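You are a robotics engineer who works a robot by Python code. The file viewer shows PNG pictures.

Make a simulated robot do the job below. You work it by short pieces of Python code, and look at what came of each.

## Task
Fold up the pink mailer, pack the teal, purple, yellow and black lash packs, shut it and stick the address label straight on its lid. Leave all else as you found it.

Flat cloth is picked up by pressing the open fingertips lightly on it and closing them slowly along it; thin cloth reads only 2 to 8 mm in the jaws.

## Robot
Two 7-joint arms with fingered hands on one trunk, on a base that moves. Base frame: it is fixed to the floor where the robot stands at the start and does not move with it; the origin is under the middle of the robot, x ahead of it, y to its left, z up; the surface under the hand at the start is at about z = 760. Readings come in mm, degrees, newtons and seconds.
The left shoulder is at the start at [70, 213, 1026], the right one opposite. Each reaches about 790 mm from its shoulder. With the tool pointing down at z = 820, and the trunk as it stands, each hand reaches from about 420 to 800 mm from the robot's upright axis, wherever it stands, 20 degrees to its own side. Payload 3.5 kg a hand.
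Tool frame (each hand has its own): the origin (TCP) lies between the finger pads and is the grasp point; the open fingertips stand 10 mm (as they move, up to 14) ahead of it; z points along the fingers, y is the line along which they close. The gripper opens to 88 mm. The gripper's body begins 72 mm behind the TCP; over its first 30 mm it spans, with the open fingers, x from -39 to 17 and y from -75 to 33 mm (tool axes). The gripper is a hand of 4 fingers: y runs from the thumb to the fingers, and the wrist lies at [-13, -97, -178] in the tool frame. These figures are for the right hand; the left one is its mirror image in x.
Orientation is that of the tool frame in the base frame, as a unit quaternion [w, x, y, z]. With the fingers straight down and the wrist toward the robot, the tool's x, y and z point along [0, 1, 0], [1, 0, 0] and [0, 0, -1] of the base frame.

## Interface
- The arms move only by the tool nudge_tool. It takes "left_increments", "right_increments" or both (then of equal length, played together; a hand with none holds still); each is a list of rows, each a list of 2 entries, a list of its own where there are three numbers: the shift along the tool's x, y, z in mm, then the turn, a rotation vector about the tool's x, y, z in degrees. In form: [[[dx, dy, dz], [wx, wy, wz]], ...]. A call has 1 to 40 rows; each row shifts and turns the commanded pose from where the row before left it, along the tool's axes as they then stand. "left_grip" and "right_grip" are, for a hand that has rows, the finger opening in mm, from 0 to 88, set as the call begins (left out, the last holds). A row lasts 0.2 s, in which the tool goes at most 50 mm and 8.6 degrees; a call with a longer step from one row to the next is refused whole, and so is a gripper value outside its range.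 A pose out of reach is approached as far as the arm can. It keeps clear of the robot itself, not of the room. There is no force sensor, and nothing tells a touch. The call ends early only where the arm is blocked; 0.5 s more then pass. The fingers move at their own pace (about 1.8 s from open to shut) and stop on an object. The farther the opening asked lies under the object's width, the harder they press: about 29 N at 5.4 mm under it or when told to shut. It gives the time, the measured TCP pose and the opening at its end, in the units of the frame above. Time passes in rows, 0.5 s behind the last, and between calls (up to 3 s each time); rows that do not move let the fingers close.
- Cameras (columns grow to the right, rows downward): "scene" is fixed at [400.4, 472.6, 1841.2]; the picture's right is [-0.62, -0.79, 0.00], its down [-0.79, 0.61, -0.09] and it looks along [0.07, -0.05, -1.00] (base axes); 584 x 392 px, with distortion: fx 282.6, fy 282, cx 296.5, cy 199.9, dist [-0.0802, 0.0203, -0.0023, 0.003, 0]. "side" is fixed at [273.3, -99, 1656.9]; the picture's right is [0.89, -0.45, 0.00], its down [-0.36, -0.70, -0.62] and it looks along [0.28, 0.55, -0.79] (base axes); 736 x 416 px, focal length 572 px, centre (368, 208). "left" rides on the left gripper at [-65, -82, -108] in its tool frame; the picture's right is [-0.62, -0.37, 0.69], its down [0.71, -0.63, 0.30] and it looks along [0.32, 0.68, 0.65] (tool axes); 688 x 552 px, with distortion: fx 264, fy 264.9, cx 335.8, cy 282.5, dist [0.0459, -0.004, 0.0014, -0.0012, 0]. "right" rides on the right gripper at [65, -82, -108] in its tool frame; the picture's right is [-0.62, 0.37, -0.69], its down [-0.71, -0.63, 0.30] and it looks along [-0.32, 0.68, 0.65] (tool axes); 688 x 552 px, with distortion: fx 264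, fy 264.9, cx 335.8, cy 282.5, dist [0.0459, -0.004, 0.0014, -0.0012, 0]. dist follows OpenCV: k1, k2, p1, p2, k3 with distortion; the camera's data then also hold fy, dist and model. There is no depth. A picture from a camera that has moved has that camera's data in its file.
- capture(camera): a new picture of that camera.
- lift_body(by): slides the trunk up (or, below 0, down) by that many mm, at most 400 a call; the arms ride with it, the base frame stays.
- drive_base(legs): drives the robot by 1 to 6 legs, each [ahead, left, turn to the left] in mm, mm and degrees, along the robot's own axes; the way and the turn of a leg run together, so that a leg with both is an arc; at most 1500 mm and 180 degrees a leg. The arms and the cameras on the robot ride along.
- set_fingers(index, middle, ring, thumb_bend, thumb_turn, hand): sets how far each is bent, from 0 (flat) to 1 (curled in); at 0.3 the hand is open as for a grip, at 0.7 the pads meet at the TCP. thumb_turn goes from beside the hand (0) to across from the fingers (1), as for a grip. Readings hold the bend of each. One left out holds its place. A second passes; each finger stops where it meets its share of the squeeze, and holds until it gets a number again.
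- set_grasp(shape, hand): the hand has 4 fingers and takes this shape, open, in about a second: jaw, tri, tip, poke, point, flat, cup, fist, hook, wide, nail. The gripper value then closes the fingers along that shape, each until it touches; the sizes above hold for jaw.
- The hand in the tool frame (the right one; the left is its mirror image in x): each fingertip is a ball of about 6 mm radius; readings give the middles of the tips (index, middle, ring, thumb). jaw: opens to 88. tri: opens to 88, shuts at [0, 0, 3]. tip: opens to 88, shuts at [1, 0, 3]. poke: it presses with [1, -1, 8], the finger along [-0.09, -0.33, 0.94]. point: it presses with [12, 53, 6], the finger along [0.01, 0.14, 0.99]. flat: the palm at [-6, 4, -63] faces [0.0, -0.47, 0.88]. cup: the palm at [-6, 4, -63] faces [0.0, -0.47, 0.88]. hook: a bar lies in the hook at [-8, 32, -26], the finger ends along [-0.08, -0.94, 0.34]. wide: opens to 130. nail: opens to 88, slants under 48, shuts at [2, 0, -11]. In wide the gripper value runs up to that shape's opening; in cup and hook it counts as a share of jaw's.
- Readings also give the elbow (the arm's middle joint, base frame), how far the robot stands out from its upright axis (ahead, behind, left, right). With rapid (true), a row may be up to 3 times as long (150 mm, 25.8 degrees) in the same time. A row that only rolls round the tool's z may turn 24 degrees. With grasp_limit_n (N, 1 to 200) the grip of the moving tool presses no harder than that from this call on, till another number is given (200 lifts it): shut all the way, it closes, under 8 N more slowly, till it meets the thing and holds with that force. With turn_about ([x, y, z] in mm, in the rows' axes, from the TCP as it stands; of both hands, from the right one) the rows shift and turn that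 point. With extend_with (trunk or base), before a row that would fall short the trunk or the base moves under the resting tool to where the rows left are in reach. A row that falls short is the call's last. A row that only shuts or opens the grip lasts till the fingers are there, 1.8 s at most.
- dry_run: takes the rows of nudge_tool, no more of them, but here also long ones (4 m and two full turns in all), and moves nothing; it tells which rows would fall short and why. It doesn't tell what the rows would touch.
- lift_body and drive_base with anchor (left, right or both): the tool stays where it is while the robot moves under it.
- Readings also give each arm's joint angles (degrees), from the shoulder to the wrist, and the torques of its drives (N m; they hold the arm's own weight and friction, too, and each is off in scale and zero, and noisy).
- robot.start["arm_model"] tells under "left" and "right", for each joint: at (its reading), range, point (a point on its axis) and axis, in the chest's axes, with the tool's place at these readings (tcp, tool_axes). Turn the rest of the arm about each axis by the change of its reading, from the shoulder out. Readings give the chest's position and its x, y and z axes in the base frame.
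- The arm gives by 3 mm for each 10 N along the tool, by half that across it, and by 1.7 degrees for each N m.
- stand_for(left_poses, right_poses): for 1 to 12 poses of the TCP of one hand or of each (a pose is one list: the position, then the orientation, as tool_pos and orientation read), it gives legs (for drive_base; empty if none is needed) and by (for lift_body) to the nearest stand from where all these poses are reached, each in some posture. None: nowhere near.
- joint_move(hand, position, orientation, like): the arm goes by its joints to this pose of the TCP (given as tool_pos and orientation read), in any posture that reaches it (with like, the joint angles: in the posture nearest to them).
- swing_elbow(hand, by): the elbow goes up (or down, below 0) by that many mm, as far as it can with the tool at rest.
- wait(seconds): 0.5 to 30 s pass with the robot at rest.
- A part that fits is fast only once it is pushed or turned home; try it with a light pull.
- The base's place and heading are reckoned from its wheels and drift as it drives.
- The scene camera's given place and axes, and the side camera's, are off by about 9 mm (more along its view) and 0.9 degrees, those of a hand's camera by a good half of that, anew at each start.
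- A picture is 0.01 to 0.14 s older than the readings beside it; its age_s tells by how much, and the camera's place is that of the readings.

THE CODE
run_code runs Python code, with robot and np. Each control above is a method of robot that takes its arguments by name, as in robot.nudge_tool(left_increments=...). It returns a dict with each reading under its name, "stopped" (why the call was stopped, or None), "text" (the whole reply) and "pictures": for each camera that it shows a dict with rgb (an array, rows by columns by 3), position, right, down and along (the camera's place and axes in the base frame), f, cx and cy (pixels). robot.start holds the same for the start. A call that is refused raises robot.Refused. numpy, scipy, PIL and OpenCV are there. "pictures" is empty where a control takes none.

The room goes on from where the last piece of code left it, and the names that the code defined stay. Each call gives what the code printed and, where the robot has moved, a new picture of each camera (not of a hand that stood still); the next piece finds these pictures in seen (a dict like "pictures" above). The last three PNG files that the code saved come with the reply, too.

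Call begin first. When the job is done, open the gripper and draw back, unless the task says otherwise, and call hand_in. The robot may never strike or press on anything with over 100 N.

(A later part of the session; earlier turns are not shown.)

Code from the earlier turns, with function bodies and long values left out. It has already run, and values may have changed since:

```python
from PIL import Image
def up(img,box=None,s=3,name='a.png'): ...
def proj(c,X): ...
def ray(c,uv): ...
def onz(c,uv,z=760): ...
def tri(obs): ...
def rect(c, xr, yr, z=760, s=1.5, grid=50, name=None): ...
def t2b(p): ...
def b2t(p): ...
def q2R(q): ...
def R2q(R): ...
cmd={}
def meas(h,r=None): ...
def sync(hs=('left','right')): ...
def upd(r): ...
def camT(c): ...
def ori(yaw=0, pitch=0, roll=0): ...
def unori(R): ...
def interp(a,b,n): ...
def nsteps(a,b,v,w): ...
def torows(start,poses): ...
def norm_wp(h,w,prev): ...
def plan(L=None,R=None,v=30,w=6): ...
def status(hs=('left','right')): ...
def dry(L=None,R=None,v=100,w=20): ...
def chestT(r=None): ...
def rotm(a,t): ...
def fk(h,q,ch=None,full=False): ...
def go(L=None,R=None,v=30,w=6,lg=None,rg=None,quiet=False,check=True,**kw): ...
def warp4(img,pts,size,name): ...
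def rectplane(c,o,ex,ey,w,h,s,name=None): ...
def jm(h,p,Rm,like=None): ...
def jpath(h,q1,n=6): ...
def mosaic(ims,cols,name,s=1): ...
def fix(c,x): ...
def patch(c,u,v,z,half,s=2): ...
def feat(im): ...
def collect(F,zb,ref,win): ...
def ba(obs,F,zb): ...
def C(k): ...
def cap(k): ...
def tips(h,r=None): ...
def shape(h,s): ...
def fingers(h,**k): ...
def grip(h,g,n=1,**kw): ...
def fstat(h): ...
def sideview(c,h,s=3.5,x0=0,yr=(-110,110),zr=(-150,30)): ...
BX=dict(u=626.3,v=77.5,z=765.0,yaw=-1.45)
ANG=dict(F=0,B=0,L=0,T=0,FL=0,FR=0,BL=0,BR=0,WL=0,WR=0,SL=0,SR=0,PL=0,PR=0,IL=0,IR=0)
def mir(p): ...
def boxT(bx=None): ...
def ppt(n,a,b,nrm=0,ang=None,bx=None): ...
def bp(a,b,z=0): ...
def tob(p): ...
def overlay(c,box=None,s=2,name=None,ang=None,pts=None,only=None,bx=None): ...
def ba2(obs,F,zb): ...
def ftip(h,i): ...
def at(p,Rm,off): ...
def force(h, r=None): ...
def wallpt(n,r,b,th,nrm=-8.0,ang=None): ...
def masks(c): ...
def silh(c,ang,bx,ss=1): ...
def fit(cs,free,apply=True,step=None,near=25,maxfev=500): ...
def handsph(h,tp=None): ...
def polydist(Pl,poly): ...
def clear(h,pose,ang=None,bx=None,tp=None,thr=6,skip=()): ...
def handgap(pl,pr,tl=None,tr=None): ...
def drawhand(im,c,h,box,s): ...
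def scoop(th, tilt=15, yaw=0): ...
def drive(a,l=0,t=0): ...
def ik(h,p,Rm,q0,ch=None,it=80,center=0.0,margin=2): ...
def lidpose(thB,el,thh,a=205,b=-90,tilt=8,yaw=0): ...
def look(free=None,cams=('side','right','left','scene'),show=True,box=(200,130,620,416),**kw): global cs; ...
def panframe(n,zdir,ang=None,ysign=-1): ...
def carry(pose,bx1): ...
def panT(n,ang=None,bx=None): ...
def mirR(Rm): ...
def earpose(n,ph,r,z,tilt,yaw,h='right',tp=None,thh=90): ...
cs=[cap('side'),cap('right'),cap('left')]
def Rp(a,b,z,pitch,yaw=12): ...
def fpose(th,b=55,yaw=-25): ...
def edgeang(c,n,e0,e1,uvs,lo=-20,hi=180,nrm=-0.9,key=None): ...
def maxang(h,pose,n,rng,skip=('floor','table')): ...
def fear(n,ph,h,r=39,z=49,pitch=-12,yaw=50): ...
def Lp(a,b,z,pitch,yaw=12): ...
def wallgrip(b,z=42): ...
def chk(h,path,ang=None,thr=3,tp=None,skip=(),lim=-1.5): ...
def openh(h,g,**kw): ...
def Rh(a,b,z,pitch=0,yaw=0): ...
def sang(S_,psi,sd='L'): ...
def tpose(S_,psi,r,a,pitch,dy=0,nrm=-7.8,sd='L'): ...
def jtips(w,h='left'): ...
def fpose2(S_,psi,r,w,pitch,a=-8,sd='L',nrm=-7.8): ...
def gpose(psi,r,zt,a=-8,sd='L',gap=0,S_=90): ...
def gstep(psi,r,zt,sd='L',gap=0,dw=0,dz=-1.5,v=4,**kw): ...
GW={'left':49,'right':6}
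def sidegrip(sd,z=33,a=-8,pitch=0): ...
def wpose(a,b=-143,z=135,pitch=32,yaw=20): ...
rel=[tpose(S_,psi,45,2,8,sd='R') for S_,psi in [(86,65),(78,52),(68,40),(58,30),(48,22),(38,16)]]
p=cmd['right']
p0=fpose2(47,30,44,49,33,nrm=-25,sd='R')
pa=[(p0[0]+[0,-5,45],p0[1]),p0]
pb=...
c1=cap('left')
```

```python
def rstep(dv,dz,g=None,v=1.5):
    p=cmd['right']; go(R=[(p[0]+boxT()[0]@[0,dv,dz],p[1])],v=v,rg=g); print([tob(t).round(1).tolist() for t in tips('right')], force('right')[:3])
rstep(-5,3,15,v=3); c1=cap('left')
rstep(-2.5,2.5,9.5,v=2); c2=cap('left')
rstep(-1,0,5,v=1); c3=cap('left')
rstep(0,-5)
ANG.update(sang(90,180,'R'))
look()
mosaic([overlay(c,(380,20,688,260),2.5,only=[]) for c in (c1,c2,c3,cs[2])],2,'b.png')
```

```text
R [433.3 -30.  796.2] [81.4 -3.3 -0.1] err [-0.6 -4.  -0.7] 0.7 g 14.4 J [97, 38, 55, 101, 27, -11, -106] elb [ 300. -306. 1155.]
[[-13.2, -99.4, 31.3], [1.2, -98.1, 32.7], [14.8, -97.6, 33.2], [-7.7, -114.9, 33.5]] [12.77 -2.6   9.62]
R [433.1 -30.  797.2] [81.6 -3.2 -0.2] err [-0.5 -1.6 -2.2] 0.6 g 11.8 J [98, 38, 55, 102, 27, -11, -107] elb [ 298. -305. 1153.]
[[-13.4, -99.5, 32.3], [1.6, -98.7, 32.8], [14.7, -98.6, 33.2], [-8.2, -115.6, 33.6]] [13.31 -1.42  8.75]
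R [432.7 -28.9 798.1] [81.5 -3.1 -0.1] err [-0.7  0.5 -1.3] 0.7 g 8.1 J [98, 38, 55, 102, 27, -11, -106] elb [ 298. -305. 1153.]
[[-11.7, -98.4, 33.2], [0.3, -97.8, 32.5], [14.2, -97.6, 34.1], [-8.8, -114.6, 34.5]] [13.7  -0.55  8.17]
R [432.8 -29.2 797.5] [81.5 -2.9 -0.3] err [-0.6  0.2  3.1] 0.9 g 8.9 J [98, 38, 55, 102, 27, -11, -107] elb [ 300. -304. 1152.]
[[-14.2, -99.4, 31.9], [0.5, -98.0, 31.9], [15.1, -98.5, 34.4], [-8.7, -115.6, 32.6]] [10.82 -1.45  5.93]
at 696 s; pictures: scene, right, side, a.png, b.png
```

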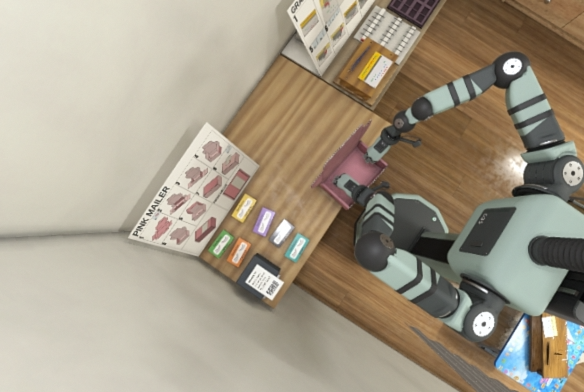

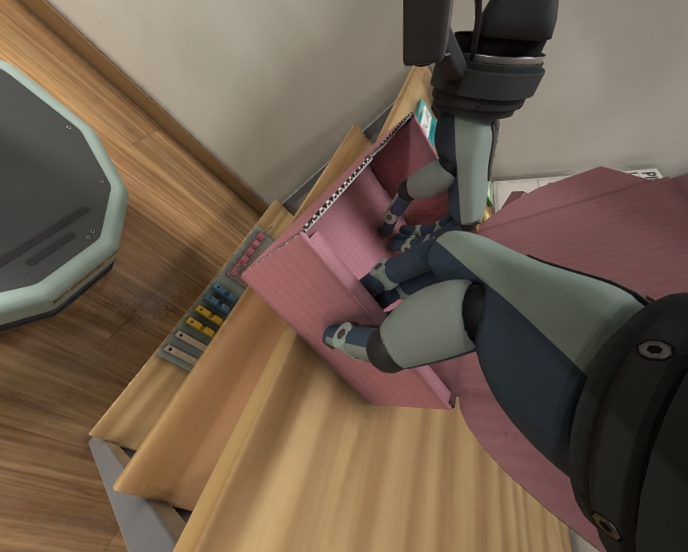

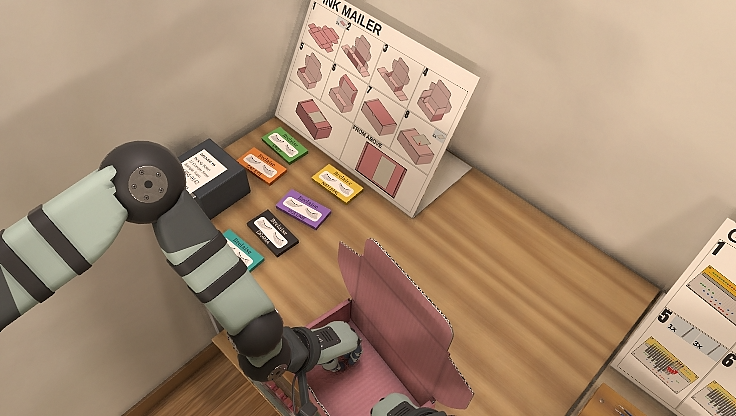

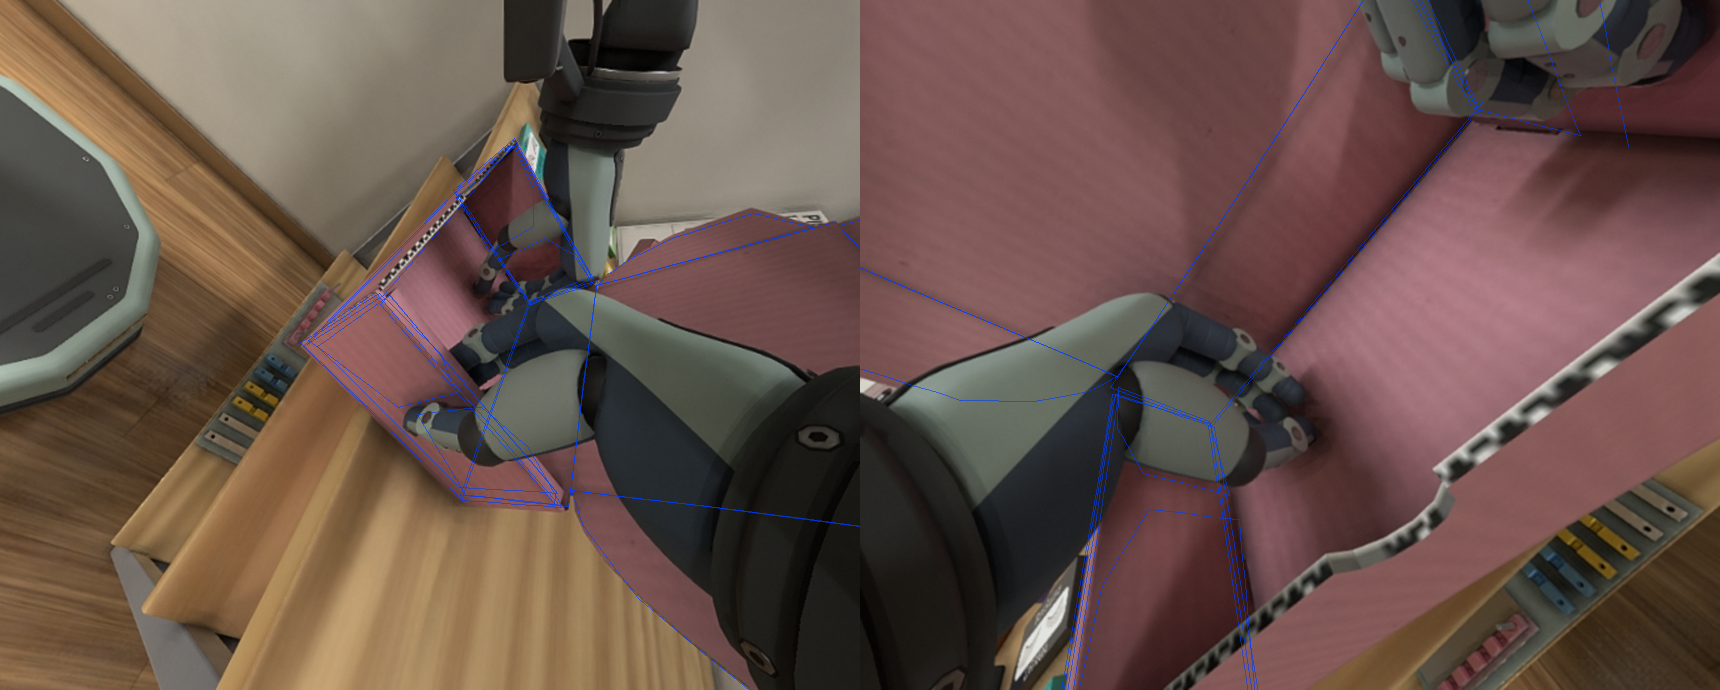

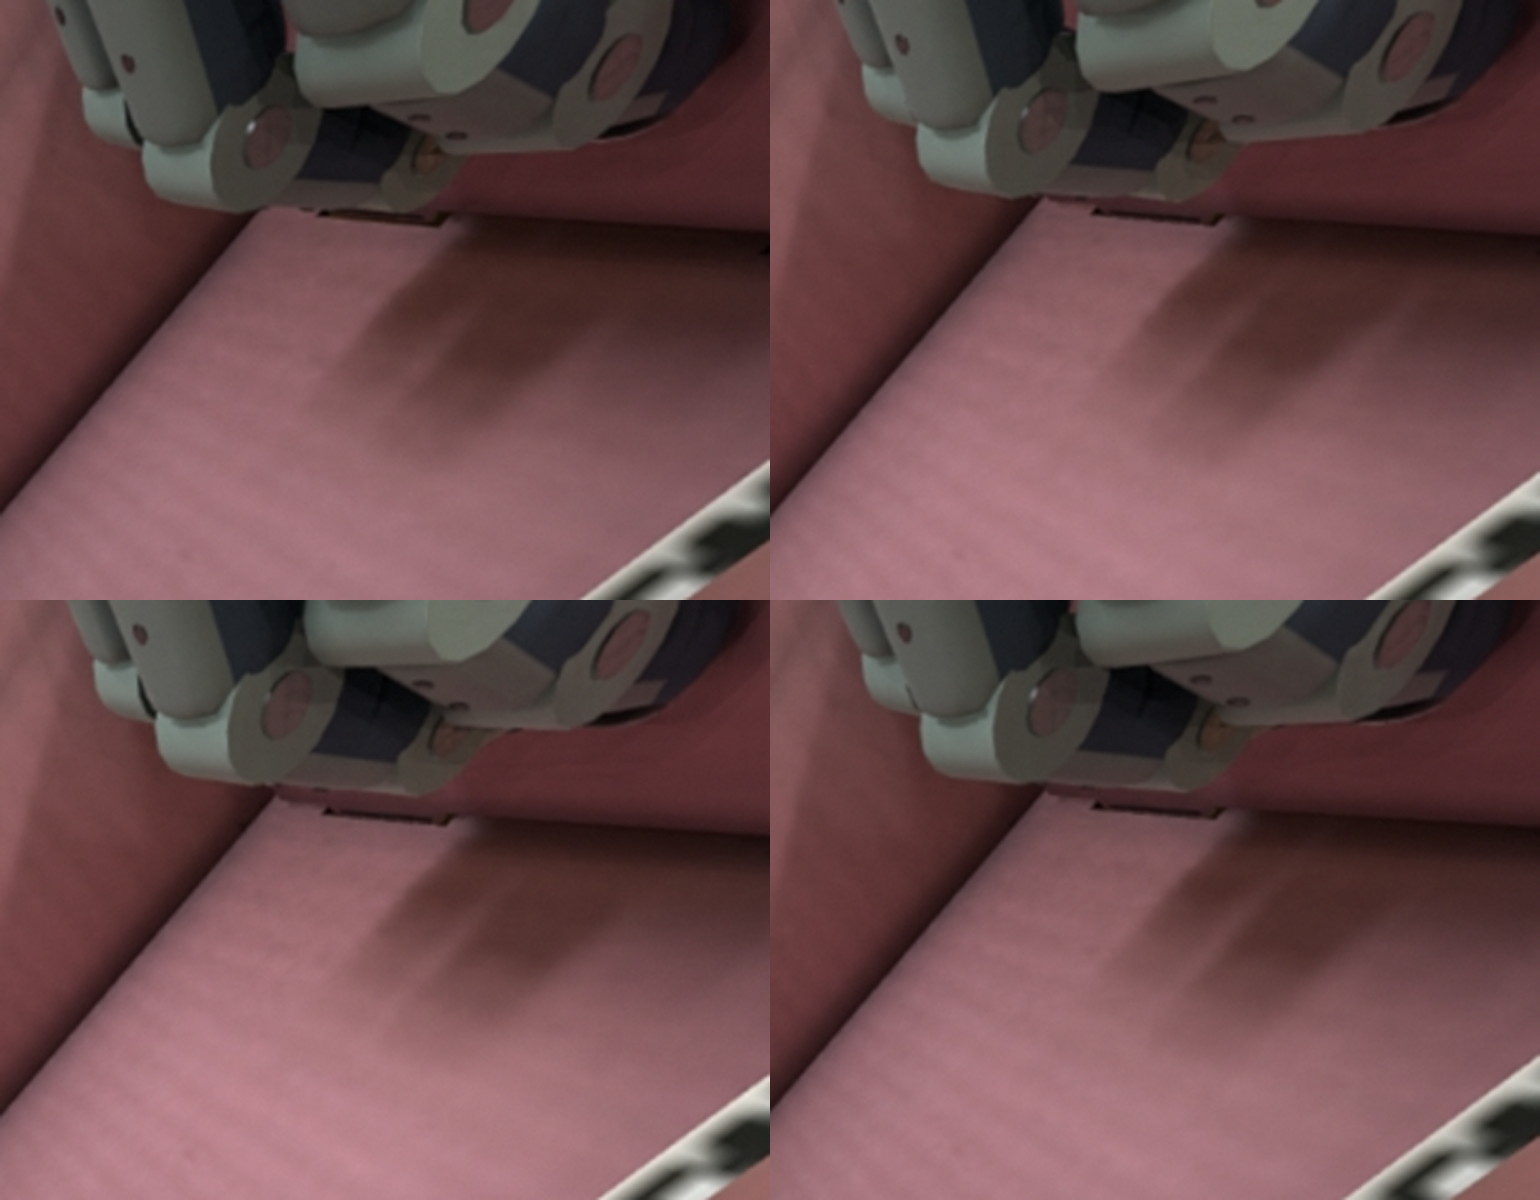

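```python
rstep(0,-3); rstep(0,5,16); grip('right',30,3); GW['right']=30
c1=cap('left')
go(L=[Lp(12,45,14,7,0),Lp(5,45,45,7,0),Lp(-10,45,130,7,0)],v=12,w=4)
look(['u','v','yaw','B','L'])
overlay(c1,(380,20,688,260),2.5,'c.png',only=[])
```

```text
R [432.7 -29.1 797. ] [81.6 -2.8 -0.2] err [-0.7  0.3  5.6] 0.9 g 8.6 J [97, 38, 55, 101, 26, -11, -107] elb [ 297. -306. 1155.]
[[-14.3, -99.4, 31.4], [0.5, -98.2, 32.7], [15.0, -98.5, 33.9], [-8.8, -115.6, 32.0]] [ 9.12 -1.88  4.91]
R [432.7 -28.1 797. ] [81.5 -3.  -0.1] err [-0.7  1.3  0.6] 0.8 g 17.9 J [98, 38, 55, 102, 27, -11, -106] elb [ 297. -306. 1155.]
[[-13.0, -95.1, 31.2], [0.5, -94.6, 31.7], [14.6, -94.0, 33.4], [-8.8, -118.1, 33.7]] [12.58 -0.04  6.8 ]
L [448.6 114.3 897.8] [-8.   7.   0.1] err [-2.6 -1.7  1.8] 0.1 g 6.4 J [123, 8, 49, 124, 52, 33, 11] elb [ 307.  304. 1287.]
fit {'u': 456.6, 'v': 75.4, 'yaw': -8.0, 'B': 85.6, 'L': -3.0}
at 703 s; pictures: scene, right, left, side, a.png, b.png, c.png
```

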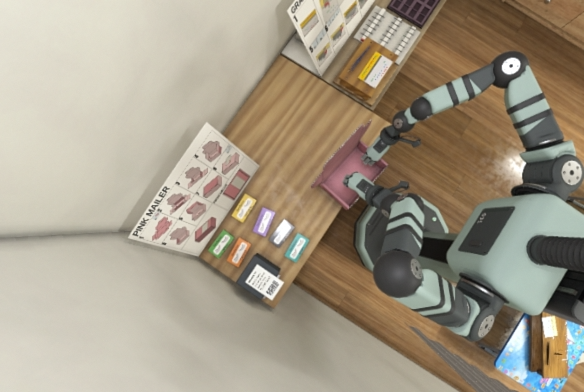

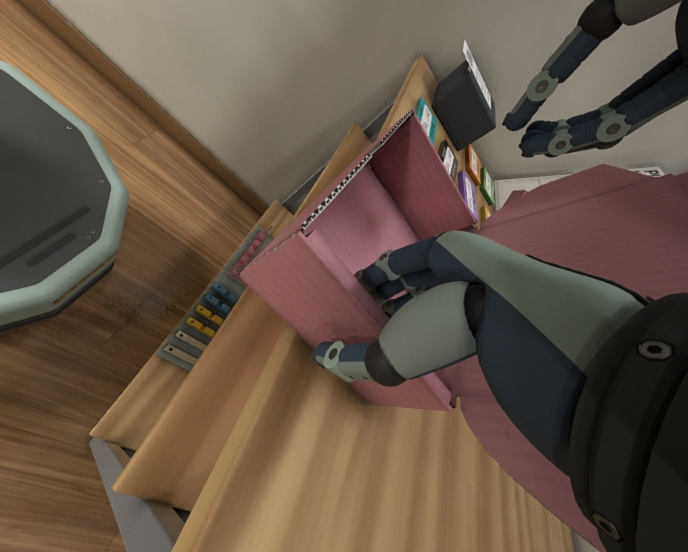

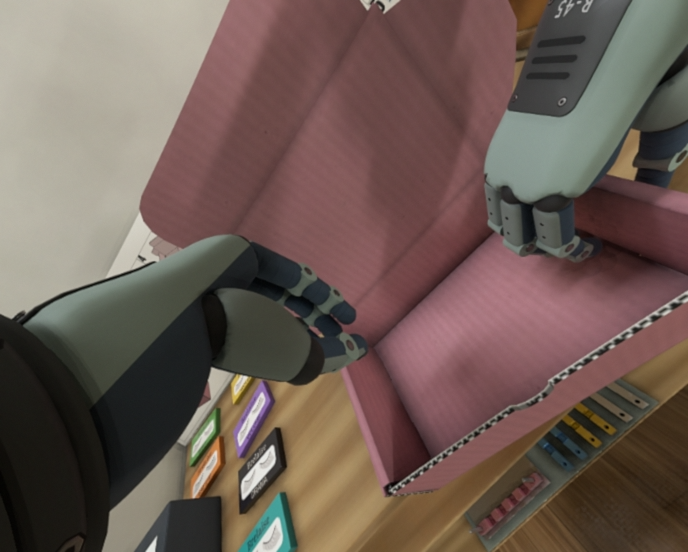

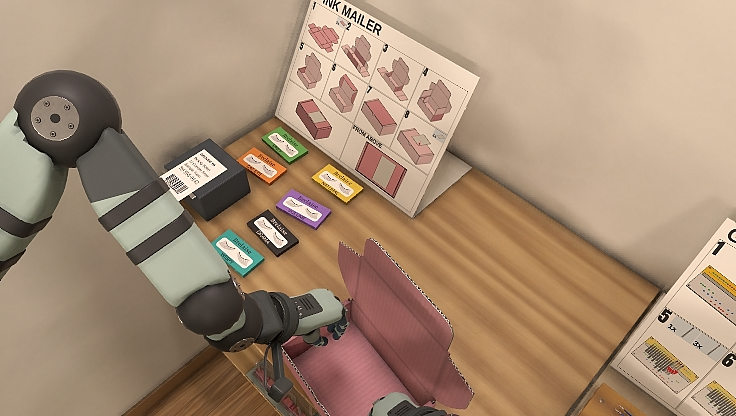

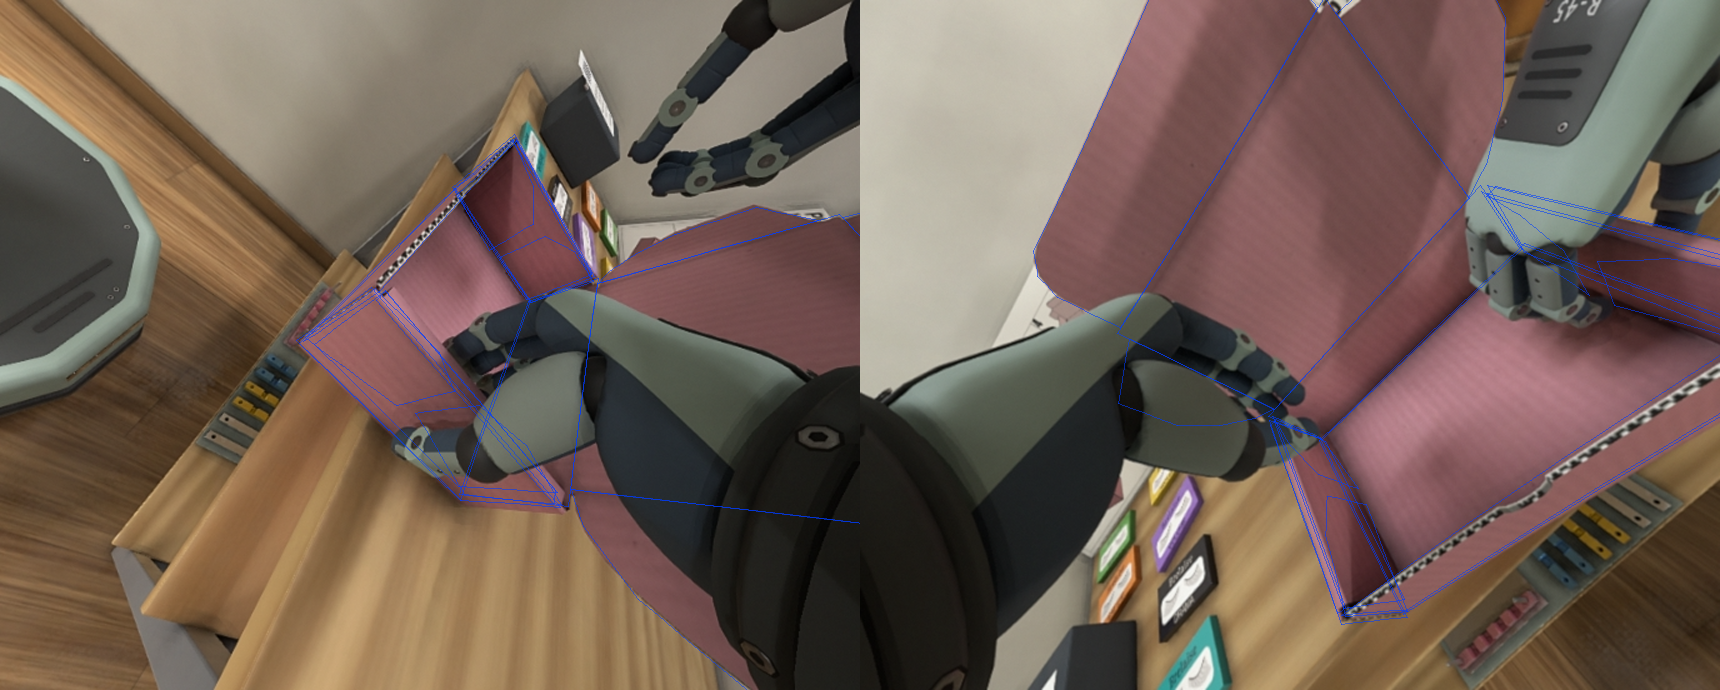

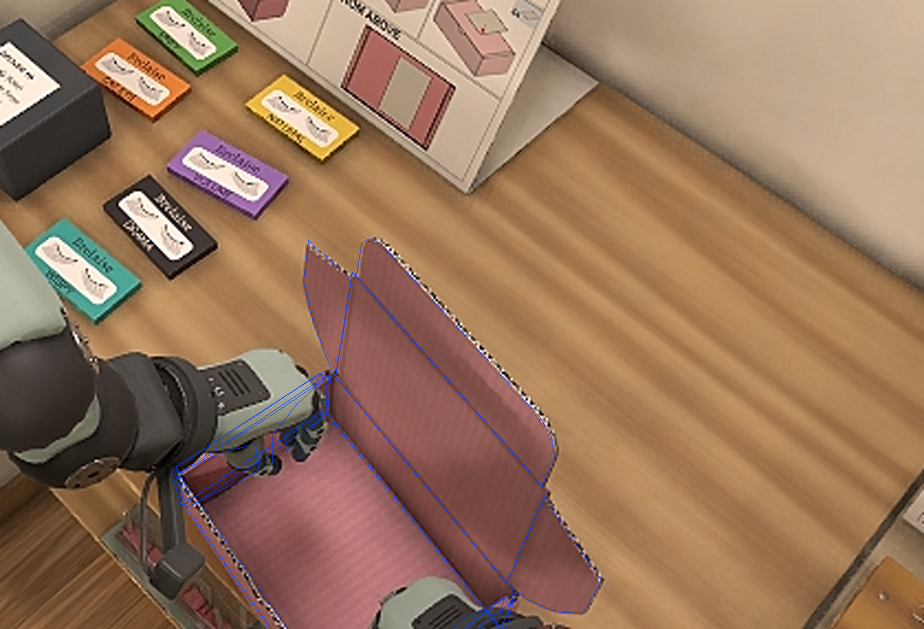

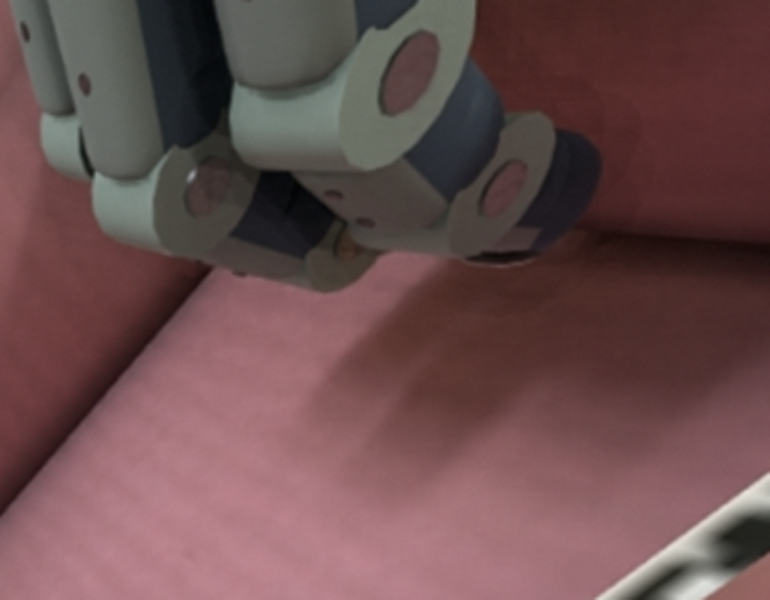

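```python
go(L=[((430,260,930),ori(-15,5))],v=25,quiet=True)
go(R=[sidegrip('R')],v=3,w=3,quiet=True)
grip('right',0,1,grasp_limit_n=10); upd(robot.wait(seconds=.5)); fstat('right'); status(['right'])
p=cmd['right']; p=(p[0]+[0,0,1],p[1]); b0=dict(BX)
def lerpb(b0,b1,n): return [{k:b0[k]+(b1[k]-b0[k])*i/n for k in('u','v','yaw')} for i in range(1,n+1)]
tg=lerpb(b0,dict(u=510,v=75,yaw=-4),3)
go(R=[carry(p,t) for t in tg],v=6,w=1.5)
BX.update(tg[-1])
look(['u','v','yaw'])
```

```text
right jaw 4.6 [0.69, 0.69, 0.69, 0.67, 1.0] [[4.5, 7.0, 3.6], [-8.7, 8.4, 2.9], [-23.3, 8.7, -0.3], [-0.5, -10.9, 3.1]]
R [434.  -26.4 799.3] [81.5  0.1 -0.1] err [0.1 1.7 0.3] 0.5 g 4.6 J [96, 40, 55, 101, 23, -11, -109] elb [ 292. -313. 1157.]
R [492.1 -28.6 800.2] [85.3  0.4  0.2] err [-2.5  1.3  0.2] 0.8 g 4.5 J [94, 31, 54, 82, 22, -26, -113] elb [ 314. -277. 1155.]
fit {'u': 513.0, 'v': 74.0, 'yaw': -6.5}
at 711 s; pictures: scene, right, left, side, a.png, b.png
```

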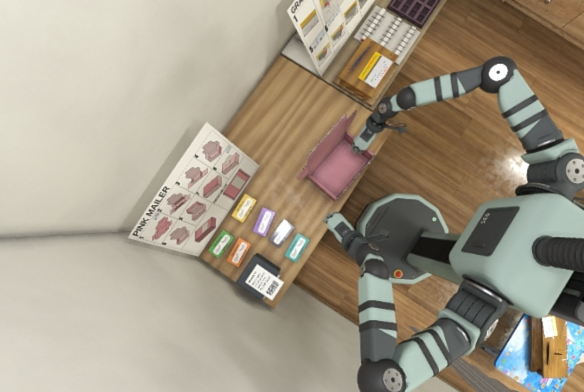

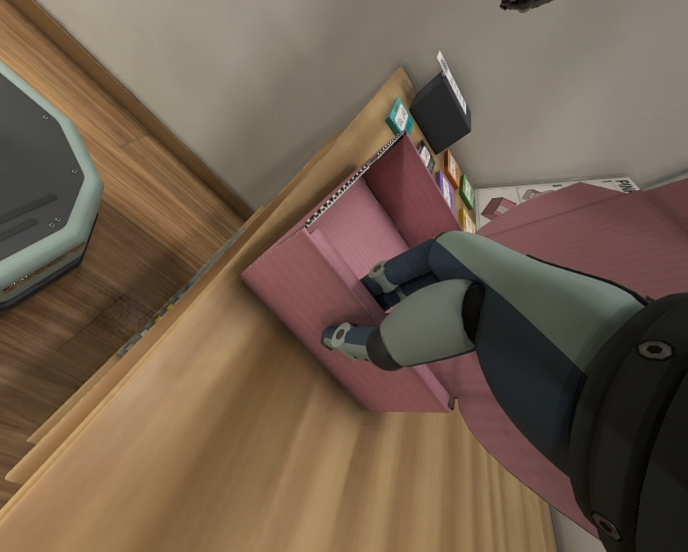

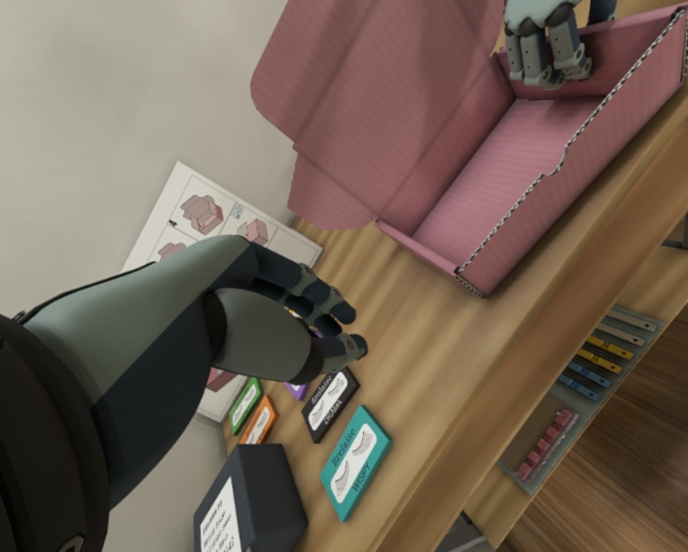

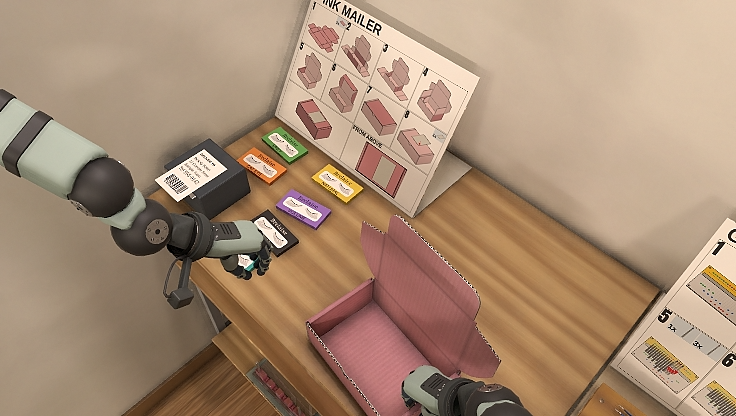

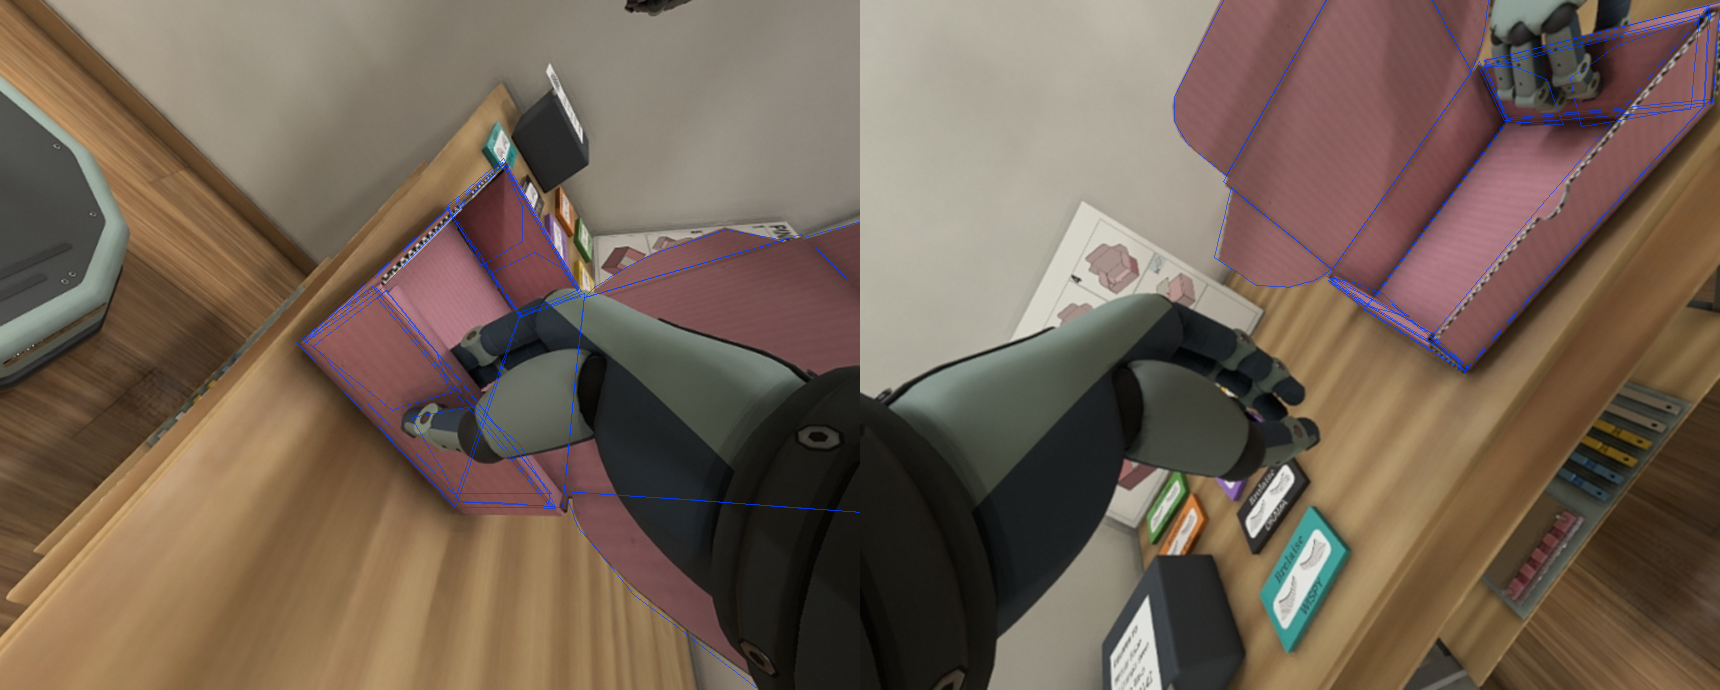

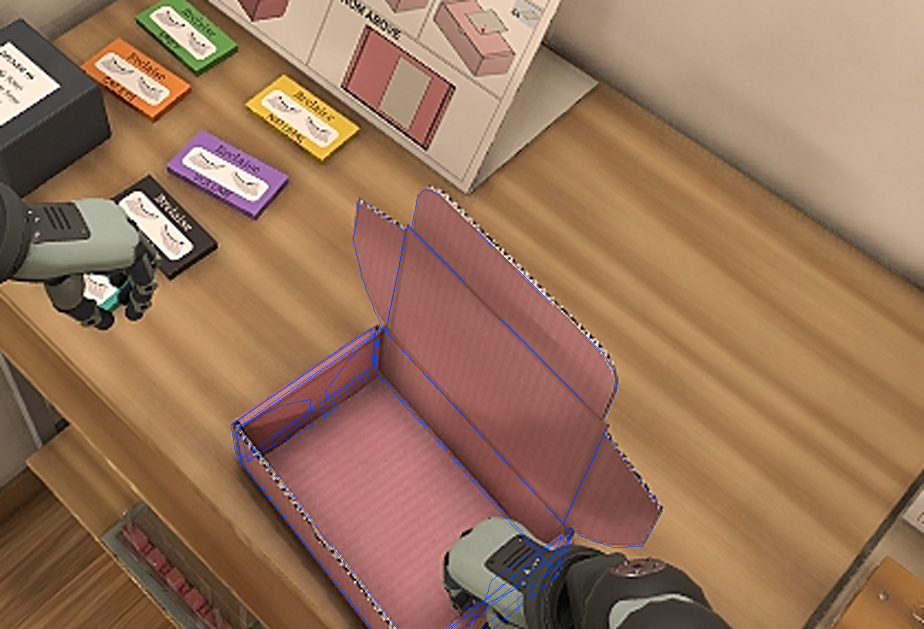

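```python
p=cmd['right']; b0=dict(BX)
tg=lerpb(b0,dict(u=520,v=74,yaw=1),3)
go(R=[carry(p,t) for t in tg],v=5,w=1.5)
BX.update(tg[-1]); look(['u','v','yaw'],show=False)
openh('right',28,grasp_limit_n=200)
p=cmd['right']; go(R=[(p[0]+[0,0,70],p[1]),((450,-110,930),ori(55,5))],v=15,w=6)
look(['u','v','yaw','B','L','WL','WR'])
```

```text
R [514.  -31.7 799.5] [92.6  0.2  0.1] err [-1.4 -0.3 -0.5] 1.0 g 4.3 J [93, 25, 51, 71, 21, -37, -118] elb [ 329. -246. 1151.]
fit {'u': 525.2, 'v': 74.4, 'yaw': -1.0}
R [ 447.6 -109.7  929.2] [54.1  5.2  0.4] err [-2.4  0.3 -0.8] 1.0 g 25.8 J [114, 63, 57, 117, 33, -5, -88] elb [ 198. -392. 1210.]
fit {'u': 523.6, 'v': 73.8, 'yaw': -1.7, 'B': 84.1, 'L': -1.1, 'WL': -3.2, 'WR': -1.5}
at 718 s; pictures: scene, right, side, a.png, b.png
```

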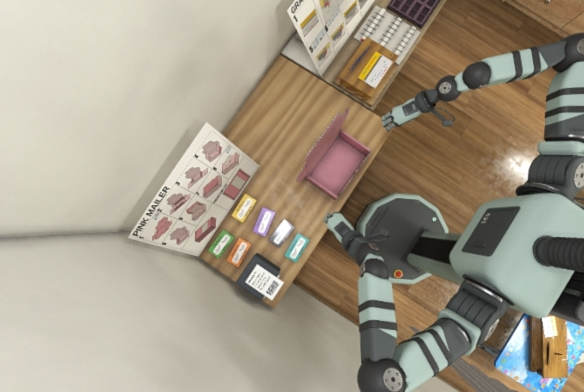

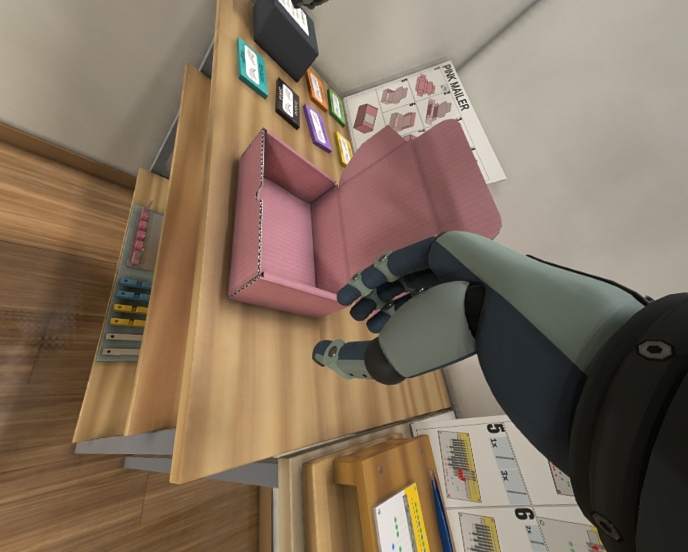

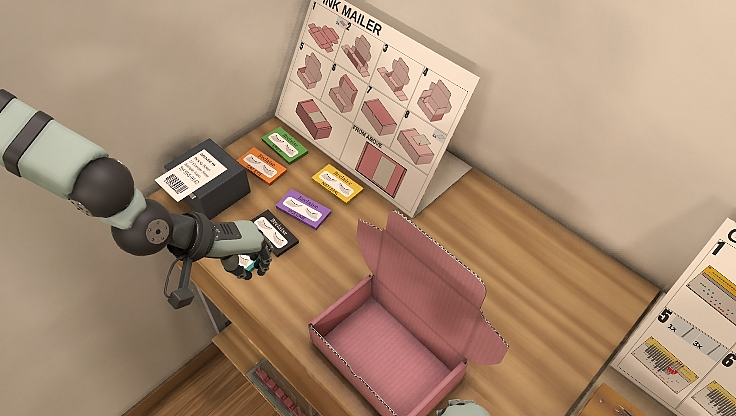

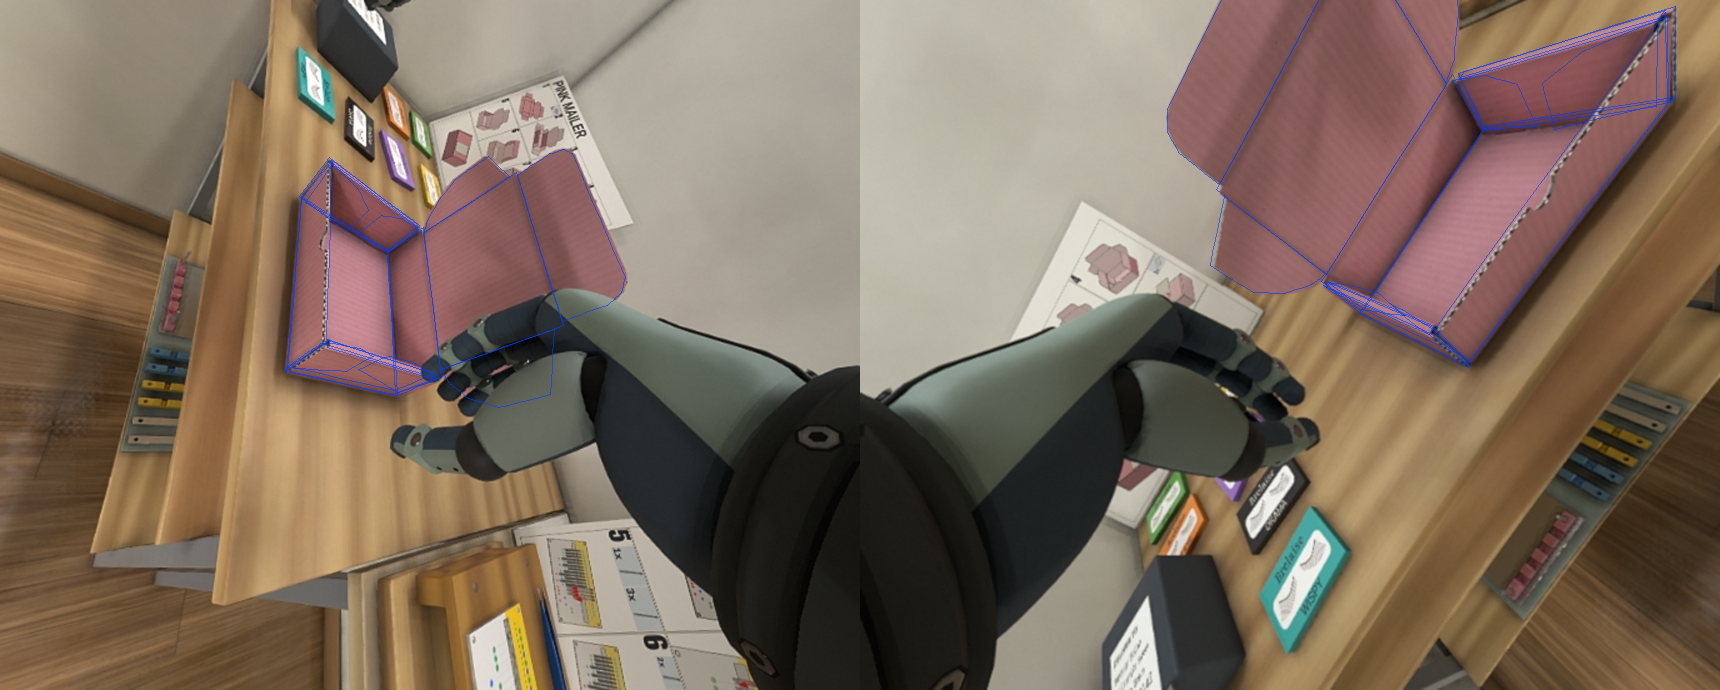

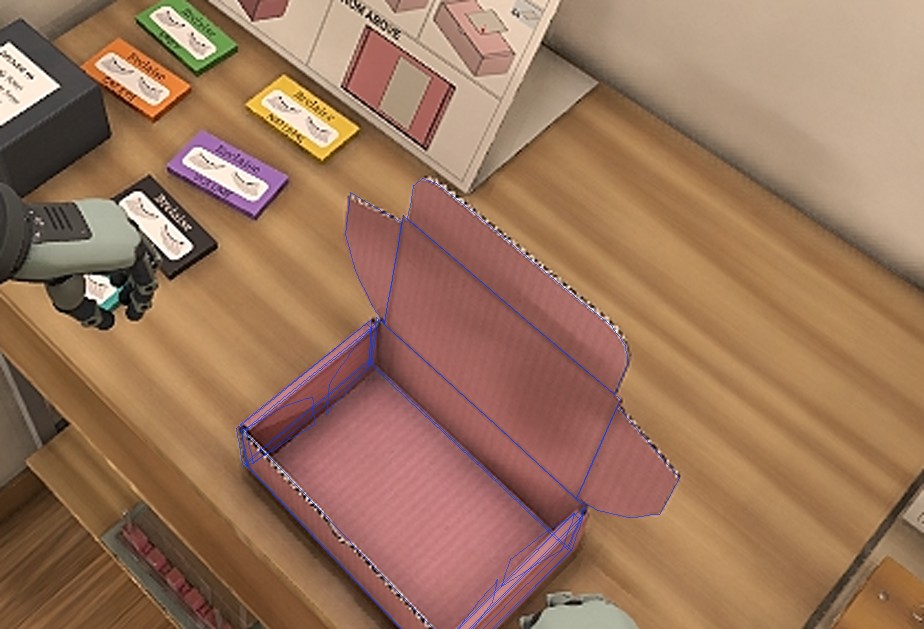

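```python
go(L=[((400,300,930),ori(-5,5))],R=[((400,-130,930),ori(40,5))],v=25,quiet=True)
drive(70)
go(L=[((470,450,920),ori(0,-10))],v=25)
cA=cap('left')
go(L=[((590,440,900),ori(0,-10))],v=25)
cB=cap('left'); cS=cap('side')
mosaic([rect(c,(420,800),(320,480),z=772,s=2.5,grid=20) for c in (cA,cB,cS)],3,'a.png')
mosaic([Image.fromarray(cA['rgb']),Image.fromarray(cB['rgb'])],2,'b.png')
```

```text
base [52.  71.6  0. ] 17.7 chest z 1157.2
L [470.1 299.5 931.3] [-5.1  4.7  0.1] err [-2.5  0.4  3.7] 0.4 g 6.4 J [141, 53, 28, 142, 41, 34, -25] elb [ 258.  509. 1289.]
R [ 470.2 -129.6  927.8] [39.4  5.3  0.3] err [-1.2  0.  -2.4] 0.7 g 25.8 J [119, 74, 55, 134, 39, 12, -76] elb [ 222. -417. 1192.]
L [470.2 452.  925.1] [ -0.1 -10.3   0. ] err [0.2 2.  5.1] 0.3 g 6.4 J [161, 73, 12, 120, 54, 6, -54] elb [ 180.  563. 1237.]
L [590.5 441.5 903.2] [ -0.1 -10.4   0.1] err [0.5 1.5 3.2] 0.4 g 6.4 J [128, 49, 26, 93, 35, -5, -48] elb [ 297.  498. 1264.]
at 724 s; pictures: scene, right, left, side, a.png, b.png
```

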